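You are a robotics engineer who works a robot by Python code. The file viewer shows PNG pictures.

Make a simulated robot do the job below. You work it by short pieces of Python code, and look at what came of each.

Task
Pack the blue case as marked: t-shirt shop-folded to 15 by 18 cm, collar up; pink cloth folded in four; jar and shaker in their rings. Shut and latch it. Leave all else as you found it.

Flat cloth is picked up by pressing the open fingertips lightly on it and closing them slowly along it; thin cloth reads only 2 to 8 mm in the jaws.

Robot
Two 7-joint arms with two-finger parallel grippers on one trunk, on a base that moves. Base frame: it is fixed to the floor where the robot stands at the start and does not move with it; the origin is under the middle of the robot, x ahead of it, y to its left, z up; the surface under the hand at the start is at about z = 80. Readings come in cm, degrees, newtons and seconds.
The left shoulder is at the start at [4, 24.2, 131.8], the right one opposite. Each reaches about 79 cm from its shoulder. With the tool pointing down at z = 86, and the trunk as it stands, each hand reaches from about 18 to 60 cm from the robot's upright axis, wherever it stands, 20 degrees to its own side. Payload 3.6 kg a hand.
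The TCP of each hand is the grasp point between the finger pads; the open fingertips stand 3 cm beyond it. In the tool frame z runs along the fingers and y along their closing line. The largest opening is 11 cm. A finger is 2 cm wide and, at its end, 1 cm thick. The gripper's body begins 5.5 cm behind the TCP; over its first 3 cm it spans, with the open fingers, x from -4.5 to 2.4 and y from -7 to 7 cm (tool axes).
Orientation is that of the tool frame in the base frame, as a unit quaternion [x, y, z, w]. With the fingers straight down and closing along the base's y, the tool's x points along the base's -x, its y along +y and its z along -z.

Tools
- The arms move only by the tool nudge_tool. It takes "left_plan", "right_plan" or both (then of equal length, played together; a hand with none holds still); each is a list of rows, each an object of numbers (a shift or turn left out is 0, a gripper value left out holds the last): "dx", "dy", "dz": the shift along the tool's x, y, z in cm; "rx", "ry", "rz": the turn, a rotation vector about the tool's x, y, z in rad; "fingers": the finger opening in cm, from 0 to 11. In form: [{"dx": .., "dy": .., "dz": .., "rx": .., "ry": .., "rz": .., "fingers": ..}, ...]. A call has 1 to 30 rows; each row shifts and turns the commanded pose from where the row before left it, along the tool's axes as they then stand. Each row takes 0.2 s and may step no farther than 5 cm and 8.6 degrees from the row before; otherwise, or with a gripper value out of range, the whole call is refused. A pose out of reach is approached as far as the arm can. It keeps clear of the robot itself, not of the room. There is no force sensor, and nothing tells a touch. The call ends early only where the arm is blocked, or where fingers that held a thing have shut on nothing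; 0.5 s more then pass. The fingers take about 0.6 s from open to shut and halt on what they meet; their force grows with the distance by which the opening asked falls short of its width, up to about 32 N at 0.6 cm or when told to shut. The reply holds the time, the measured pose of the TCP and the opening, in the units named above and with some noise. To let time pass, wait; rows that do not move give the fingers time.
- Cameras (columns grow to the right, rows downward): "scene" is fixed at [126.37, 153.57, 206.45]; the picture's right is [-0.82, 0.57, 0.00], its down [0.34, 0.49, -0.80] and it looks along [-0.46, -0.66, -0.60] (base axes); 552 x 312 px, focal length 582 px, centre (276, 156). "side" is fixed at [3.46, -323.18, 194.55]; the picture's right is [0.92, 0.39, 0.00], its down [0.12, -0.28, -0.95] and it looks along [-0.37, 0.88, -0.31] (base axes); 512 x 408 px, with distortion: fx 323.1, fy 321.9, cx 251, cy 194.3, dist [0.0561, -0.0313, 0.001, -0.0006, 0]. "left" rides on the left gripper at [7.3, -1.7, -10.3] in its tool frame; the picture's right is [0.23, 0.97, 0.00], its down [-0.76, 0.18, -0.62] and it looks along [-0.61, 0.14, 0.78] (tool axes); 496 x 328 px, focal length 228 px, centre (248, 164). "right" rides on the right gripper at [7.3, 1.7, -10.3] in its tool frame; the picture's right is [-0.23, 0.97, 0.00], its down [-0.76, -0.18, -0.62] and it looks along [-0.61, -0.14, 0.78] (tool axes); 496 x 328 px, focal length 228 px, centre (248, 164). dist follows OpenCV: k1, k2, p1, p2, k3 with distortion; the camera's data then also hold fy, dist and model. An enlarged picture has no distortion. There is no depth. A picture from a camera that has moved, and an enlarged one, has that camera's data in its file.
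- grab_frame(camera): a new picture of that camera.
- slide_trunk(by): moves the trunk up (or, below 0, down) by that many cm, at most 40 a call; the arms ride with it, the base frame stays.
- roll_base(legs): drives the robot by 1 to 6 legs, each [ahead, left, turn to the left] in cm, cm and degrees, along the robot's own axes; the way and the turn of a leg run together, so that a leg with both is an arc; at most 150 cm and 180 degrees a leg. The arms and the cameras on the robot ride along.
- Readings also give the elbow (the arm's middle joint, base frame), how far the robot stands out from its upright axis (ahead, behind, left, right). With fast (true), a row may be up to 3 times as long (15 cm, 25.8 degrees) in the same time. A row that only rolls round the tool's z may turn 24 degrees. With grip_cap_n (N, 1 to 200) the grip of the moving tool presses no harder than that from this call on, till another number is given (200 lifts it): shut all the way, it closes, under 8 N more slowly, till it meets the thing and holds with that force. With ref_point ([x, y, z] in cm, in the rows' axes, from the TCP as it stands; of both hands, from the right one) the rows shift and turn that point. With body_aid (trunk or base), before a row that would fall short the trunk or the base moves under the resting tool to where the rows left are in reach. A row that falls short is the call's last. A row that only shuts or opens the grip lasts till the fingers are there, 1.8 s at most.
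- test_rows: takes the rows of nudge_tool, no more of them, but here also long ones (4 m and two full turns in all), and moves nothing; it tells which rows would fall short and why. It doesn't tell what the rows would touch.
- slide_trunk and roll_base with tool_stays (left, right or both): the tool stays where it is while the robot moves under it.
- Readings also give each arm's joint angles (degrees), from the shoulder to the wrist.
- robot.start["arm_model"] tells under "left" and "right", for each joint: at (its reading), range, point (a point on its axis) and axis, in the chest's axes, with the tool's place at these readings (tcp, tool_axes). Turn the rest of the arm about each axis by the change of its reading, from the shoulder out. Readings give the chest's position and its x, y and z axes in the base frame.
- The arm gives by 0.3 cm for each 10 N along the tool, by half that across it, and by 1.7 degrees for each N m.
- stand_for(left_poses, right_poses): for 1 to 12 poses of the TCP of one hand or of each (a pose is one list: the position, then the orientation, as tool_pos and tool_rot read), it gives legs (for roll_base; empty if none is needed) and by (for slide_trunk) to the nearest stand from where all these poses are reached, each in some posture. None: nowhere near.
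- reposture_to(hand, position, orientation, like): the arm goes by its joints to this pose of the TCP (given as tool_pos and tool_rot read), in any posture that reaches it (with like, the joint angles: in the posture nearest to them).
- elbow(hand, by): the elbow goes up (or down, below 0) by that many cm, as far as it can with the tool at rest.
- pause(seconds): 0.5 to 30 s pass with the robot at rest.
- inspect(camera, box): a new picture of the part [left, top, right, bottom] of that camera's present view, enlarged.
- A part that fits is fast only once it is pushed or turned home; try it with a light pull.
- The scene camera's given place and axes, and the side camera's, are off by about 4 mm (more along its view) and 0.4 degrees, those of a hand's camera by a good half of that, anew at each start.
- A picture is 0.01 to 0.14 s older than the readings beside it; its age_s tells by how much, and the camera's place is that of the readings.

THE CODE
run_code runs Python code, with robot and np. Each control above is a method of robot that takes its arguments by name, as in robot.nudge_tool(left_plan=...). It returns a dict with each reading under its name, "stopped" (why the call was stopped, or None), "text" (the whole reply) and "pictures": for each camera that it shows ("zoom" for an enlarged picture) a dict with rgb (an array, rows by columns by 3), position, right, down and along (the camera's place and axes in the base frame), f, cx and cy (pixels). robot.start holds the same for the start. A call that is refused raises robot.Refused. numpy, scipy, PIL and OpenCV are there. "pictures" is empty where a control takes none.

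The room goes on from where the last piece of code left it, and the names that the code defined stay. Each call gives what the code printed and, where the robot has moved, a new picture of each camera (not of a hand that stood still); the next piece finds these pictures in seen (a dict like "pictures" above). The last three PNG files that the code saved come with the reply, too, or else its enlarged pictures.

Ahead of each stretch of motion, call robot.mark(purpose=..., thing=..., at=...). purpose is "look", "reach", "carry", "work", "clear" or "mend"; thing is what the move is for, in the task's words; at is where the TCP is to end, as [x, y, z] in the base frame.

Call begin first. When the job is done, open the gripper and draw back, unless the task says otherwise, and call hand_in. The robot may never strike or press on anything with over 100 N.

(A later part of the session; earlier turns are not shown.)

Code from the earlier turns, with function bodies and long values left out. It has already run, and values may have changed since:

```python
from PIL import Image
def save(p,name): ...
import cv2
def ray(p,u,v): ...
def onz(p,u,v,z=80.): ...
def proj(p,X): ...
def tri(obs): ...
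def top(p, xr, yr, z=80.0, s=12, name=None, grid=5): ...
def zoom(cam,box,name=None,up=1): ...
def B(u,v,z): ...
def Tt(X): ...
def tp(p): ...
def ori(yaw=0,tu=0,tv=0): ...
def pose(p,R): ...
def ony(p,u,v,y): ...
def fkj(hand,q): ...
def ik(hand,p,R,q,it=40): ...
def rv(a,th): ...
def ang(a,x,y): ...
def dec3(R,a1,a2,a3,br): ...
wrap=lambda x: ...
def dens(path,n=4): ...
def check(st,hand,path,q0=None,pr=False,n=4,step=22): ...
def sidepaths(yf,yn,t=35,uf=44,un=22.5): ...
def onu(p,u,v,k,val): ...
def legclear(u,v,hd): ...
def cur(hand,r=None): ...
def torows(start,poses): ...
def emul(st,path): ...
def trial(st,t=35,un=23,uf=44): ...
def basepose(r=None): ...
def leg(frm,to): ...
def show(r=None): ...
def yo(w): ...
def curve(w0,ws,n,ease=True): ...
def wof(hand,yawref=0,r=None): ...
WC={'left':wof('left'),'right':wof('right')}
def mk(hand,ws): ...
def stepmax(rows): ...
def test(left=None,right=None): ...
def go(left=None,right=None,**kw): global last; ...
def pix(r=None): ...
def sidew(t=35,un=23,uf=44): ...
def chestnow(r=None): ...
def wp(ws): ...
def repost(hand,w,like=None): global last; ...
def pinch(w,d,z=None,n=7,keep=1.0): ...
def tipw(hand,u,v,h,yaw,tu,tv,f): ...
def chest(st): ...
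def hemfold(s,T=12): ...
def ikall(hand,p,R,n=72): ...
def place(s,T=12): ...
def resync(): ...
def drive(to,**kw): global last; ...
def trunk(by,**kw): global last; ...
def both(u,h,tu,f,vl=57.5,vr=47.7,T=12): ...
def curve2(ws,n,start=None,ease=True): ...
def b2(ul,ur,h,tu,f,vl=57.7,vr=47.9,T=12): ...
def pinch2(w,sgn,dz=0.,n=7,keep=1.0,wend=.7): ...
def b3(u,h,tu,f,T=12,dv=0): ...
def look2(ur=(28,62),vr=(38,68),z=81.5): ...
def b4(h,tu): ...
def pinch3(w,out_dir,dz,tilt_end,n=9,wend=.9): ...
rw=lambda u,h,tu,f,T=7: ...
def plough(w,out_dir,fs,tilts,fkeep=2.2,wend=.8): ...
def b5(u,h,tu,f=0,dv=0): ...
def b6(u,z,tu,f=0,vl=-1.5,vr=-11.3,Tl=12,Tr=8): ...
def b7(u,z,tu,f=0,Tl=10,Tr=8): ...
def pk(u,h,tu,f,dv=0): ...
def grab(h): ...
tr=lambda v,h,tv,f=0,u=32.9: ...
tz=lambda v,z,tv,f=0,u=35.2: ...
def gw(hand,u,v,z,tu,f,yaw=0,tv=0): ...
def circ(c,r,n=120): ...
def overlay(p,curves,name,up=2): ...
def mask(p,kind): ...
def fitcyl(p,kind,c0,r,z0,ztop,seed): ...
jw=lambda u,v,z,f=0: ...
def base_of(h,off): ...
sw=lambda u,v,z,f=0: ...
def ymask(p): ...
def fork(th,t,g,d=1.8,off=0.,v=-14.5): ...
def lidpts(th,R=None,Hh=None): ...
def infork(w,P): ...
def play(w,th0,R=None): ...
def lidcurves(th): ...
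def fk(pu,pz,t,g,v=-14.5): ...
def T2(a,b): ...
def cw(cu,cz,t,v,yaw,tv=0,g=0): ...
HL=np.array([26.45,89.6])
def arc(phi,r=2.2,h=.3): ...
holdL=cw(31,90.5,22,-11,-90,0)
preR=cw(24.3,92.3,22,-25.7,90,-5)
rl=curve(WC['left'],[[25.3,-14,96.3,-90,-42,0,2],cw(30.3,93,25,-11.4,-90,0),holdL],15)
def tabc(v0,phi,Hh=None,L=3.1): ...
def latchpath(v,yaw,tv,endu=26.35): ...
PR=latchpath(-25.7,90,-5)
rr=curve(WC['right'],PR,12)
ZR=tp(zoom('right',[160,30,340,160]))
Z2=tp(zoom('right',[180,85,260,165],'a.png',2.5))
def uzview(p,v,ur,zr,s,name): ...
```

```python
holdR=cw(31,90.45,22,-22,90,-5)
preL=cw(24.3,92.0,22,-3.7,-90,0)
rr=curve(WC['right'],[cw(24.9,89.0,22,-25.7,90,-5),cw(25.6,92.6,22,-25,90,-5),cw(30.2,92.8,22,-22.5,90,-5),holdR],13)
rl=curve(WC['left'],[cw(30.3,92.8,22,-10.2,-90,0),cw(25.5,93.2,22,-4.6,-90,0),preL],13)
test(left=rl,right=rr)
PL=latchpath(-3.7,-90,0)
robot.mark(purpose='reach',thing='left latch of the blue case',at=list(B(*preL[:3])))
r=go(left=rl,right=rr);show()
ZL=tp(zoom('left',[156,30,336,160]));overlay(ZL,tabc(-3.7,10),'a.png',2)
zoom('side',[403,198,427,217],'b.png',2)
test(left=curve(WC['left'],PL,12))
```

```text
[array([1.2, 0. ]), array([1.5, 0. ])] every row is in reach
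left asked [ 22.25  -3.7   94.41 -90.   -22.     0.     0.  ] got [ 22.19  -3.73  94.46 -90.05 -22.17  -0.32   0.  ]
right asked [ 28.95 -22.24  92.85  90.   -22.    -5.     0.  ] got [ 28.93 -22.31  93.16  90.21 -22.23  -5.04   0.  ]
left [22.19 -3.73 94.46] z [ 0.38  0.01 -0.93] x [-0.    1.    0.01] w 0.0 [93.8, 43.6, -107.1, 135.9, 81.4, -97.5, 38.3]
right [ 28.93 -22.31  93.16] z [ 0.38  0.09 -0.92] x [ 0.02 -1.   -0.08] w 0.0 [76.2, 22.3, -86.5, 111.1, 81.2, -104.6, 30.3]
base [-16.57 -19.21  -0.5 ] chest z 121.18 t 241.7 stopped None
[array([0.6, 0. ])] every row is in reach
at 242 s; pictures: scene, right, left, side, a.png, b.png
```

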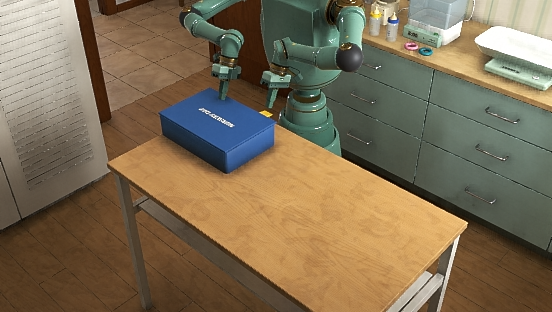

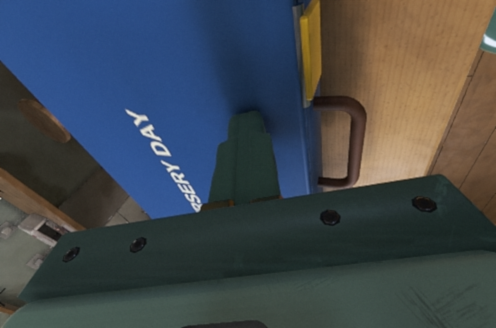

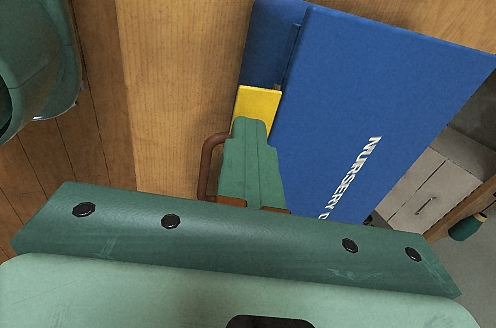

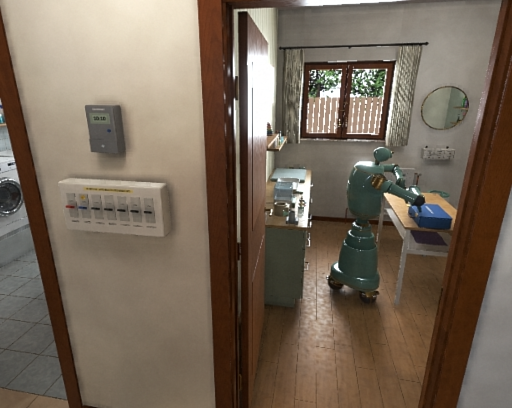

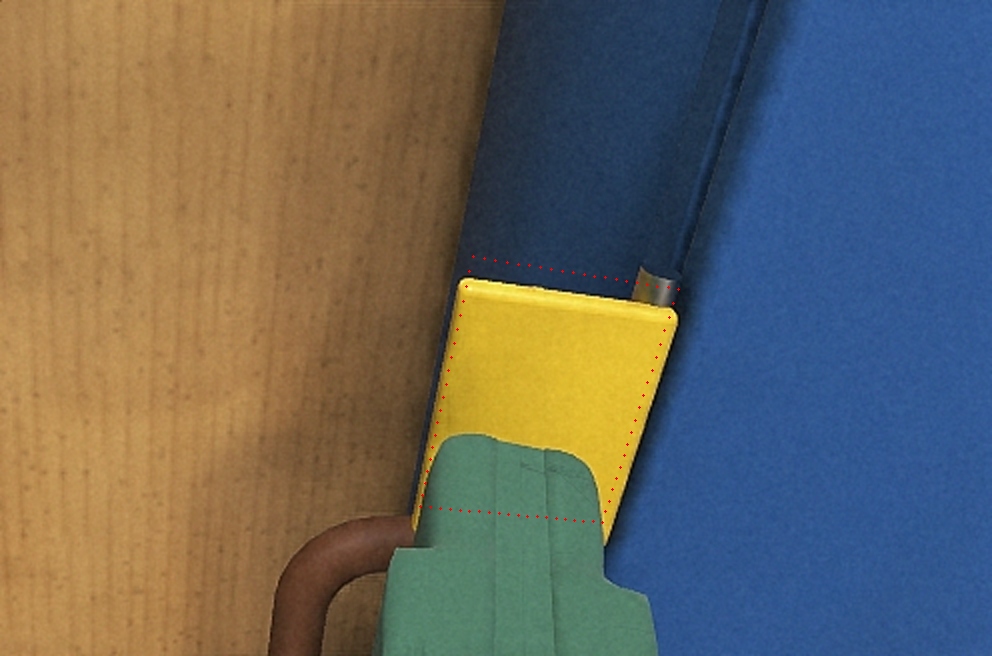

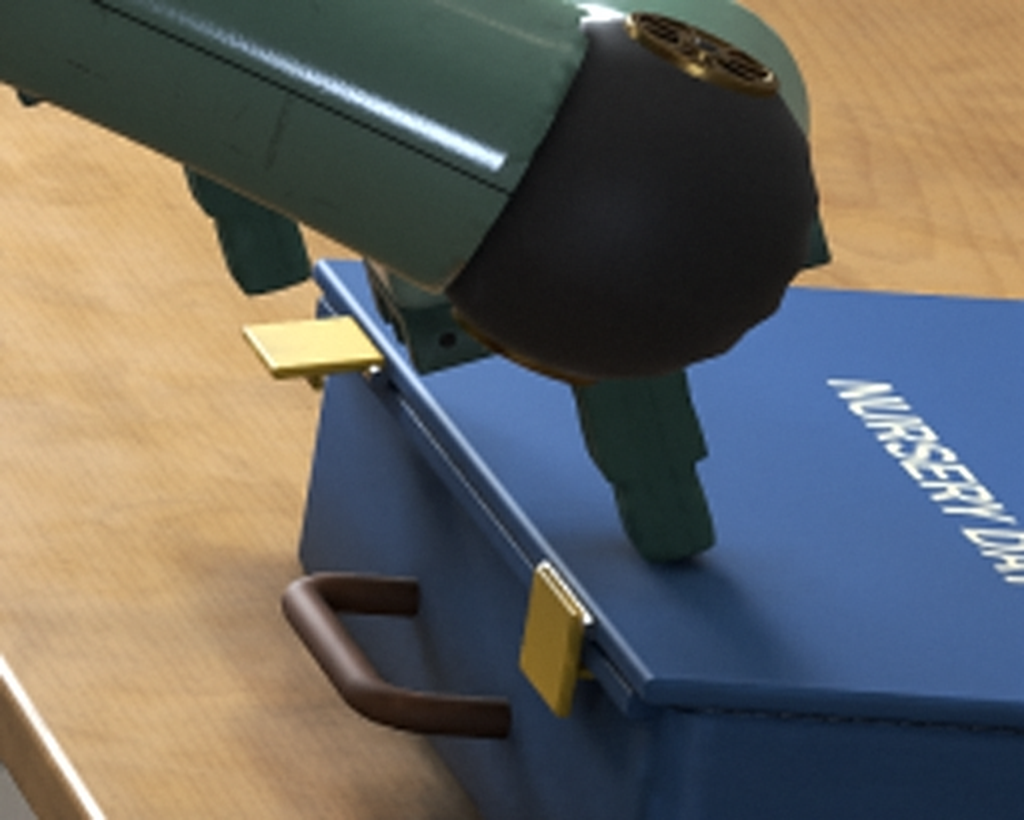

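```python
PL=latchpath(-3.85,-90,0,26.38)
for w in PL: w[0]-=.15
rl=curve(WC['left'],PL,12)
robot.mark(purpose='work',thing='left latch of the blue case',at=list(B(*PL[-1][:3])))
r=go(left=rl);show()
Z3=tp(zoom('left',[236,85,316,165],'a.png',2))
uzview(Z3,-1.95,(23,29),(85,92),100,'b.png')
zoom('side',[403,198,427,217],'c.png',2)
```

```text
left asked [ 24.18  -3.85  89.81 -90.   -22.     0.     0.  ] got [ 23.9   -3.89  89.88 -90.07 -21.9   -0.26   0.  ]
left [23.9  -3.89 89.88] z [ 0.37  0.   -0.93] x [0. 1. 0.] w 0.0 [87.3, 41.9, -108.3, 128.5, 73.1, -92.2, 33.6]
right [ 28.92 -22.31  93.16] z [ 0.38  0.09 -0.92] x [ 0.02 -1.   -0.08] w 0.0 [76.2, 22.3, -86.5, 111.1, 81.0, -104.6, 30.2]
base [-16.57 -19.2   -0.5 ] chest z 121.16 t 244.4 stopped None
at 244 s; pictures: scene, left, side, a.png, b.png, c.png
```

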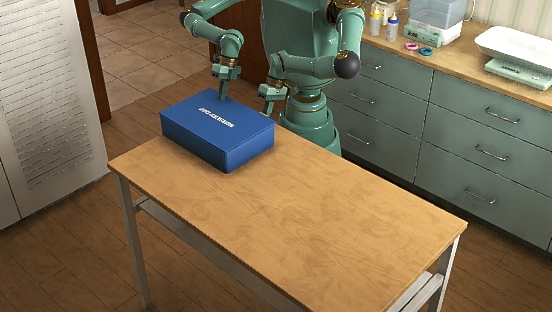

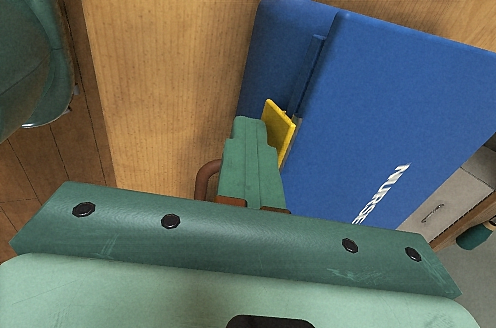

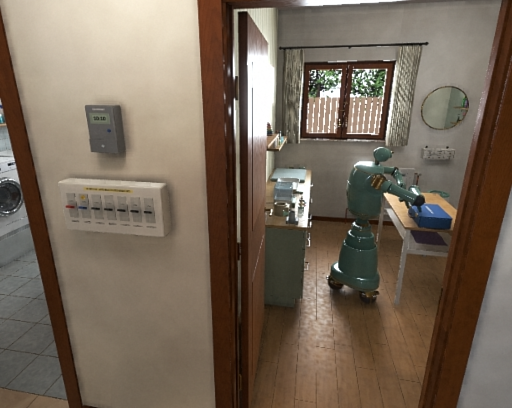

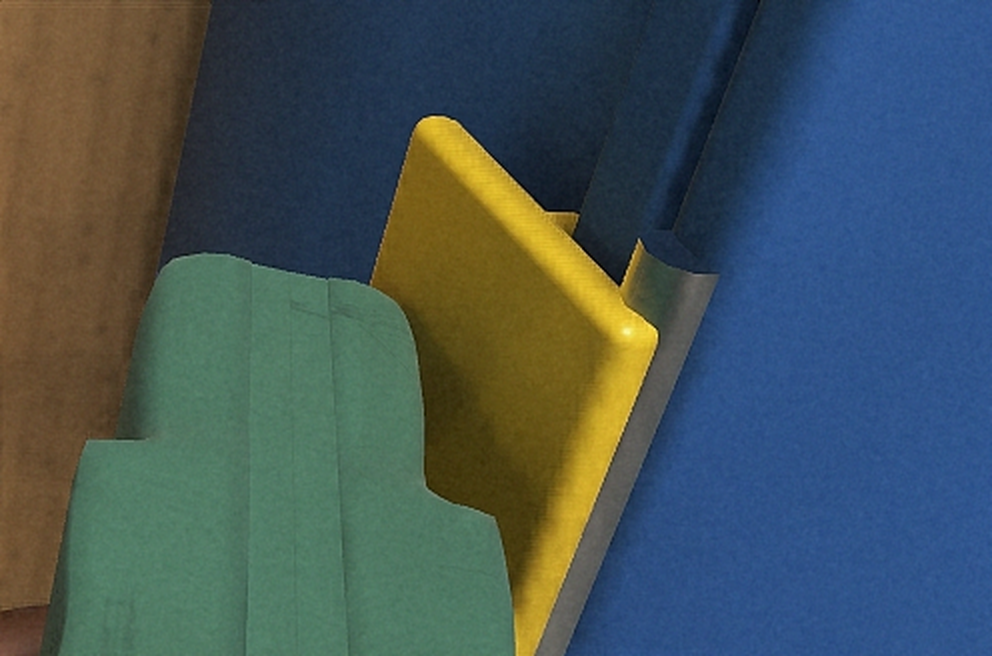

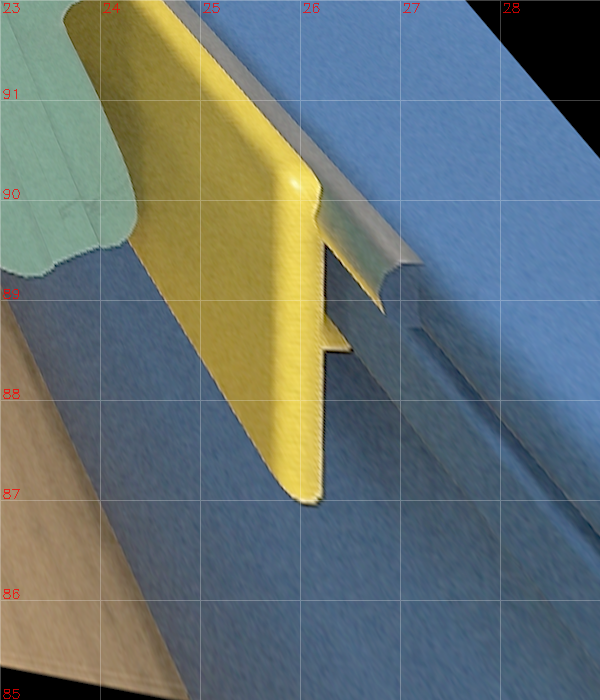

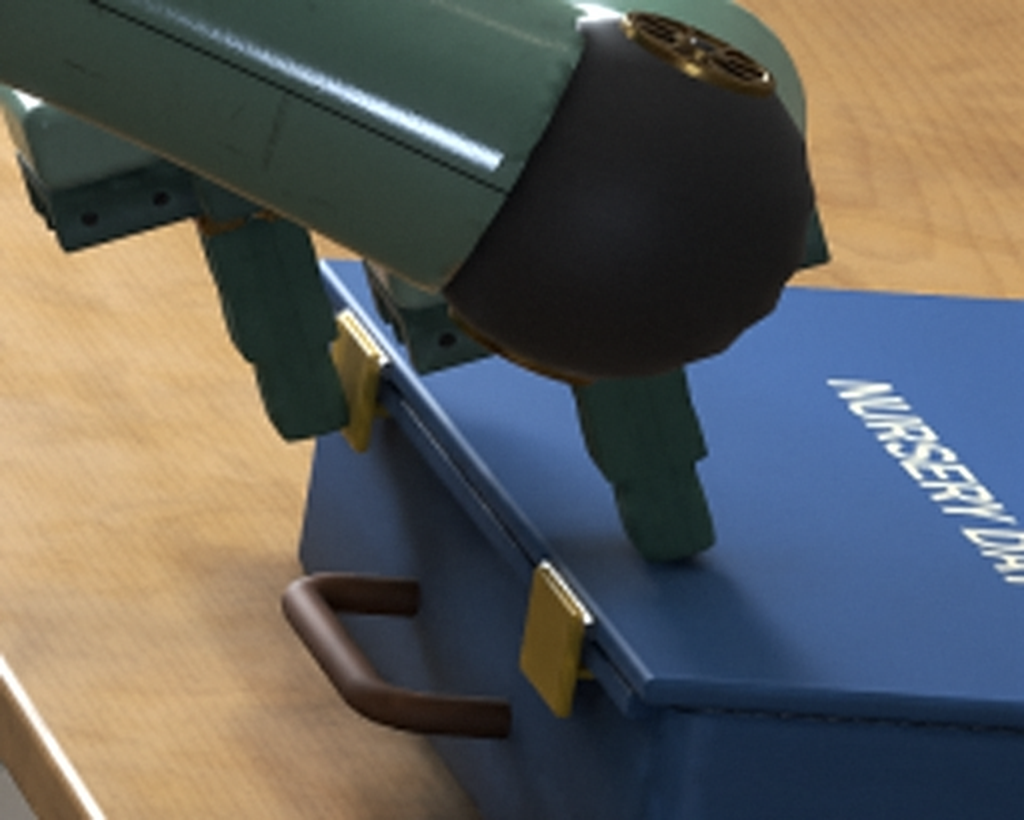

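```python
endL=[25,-2,107,-90,-8,0,7];endR=[26,-27,107,90,-10,-5,7]
rl=curve(WC['left'],[[22.7,-3.85,91.2,-90,-21,0,0],[22.9,-3.4,97,-90,-16,0,1.5],endL],10)
rr=curve(WC['right'],[[28.3,-22.8,97,90,-20,-5,1],endR],10)
test(left=rl,right=rr)
robot.mark(purpose='clear',thing='blue case',at=list(B(*endL[:3])))
r=go(left=rl,right=rr);show()
zoom('side',[403,198,433,222],'a.png',2)
zoom('scene',[140,50,310,185],'b.png',1.8)
```

```text
[array([2.2, 1.9]), array([1.8, 1.6])] every row is in reach
left asked [ 25.  -2. 107. -90.  -8.   0.   7.] got [ 25.03  -1.99 107.06 -90.16  -7.83   0.     7.  ]
right asked [ 26. -27. 107.  90. -10.  -5.   7.] got [ 25.97 -27.02 106.93  89.78 -10.17  -5.13   7.  ]
left [ 25.03  -1.99 107.06] z [ 0.14 -0.   -0.99] x [0. 1. 0.] w 7.0 [113.1, 46.0, -98.2, 123.6, 125.2, -102.5, 19.0]
right [ 25.97 -27.02 106.93] z [ 0.18  0.09 -0.98] x [ 0.   -1.   -0.09] w 7.0 [95.9, 30.7, -79.6, 117.5, 121.3, -114.2, 33.4]
base [-16.57 -19.2   -0.5 ] chest z 121.18 t 247.0 stopped None
at 247 s; pictures: scene, right, left, side, a.png, b.png
```

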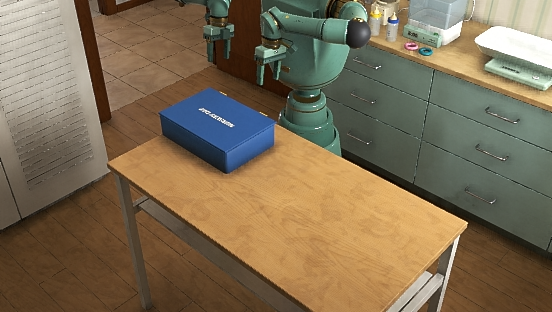

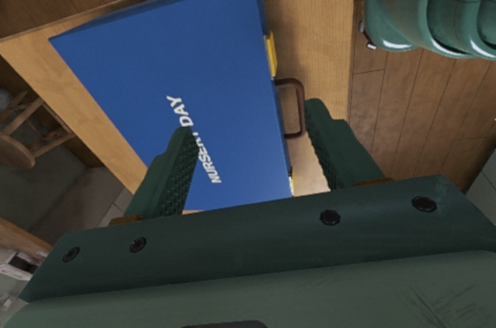

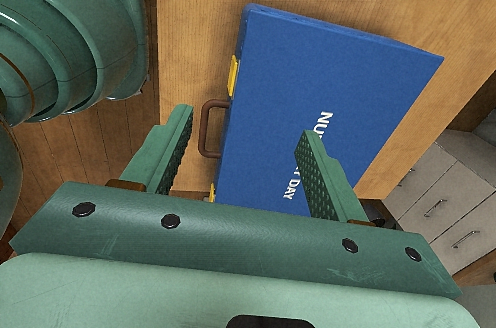

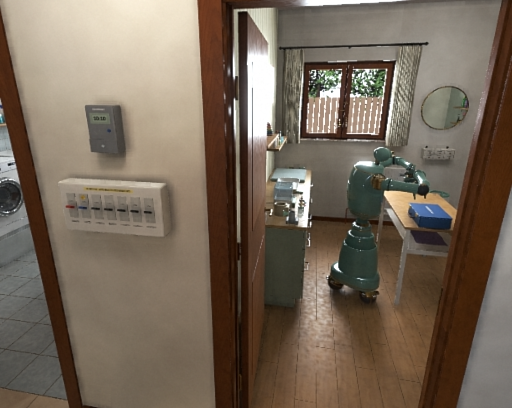

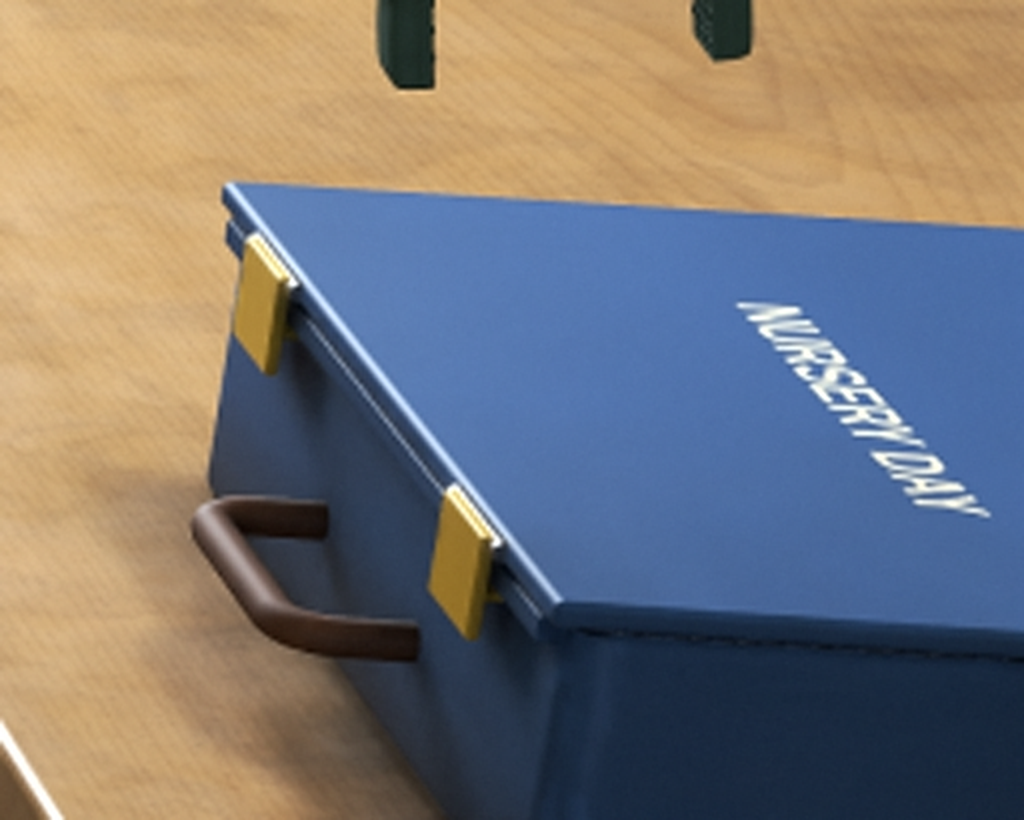

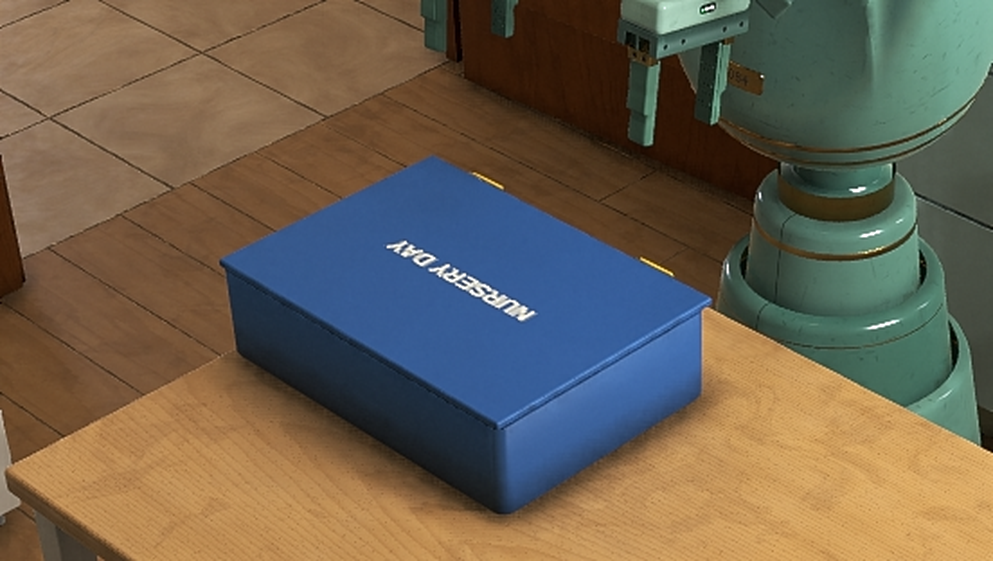

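Request:
hand_in()

```text
Handed in.
```

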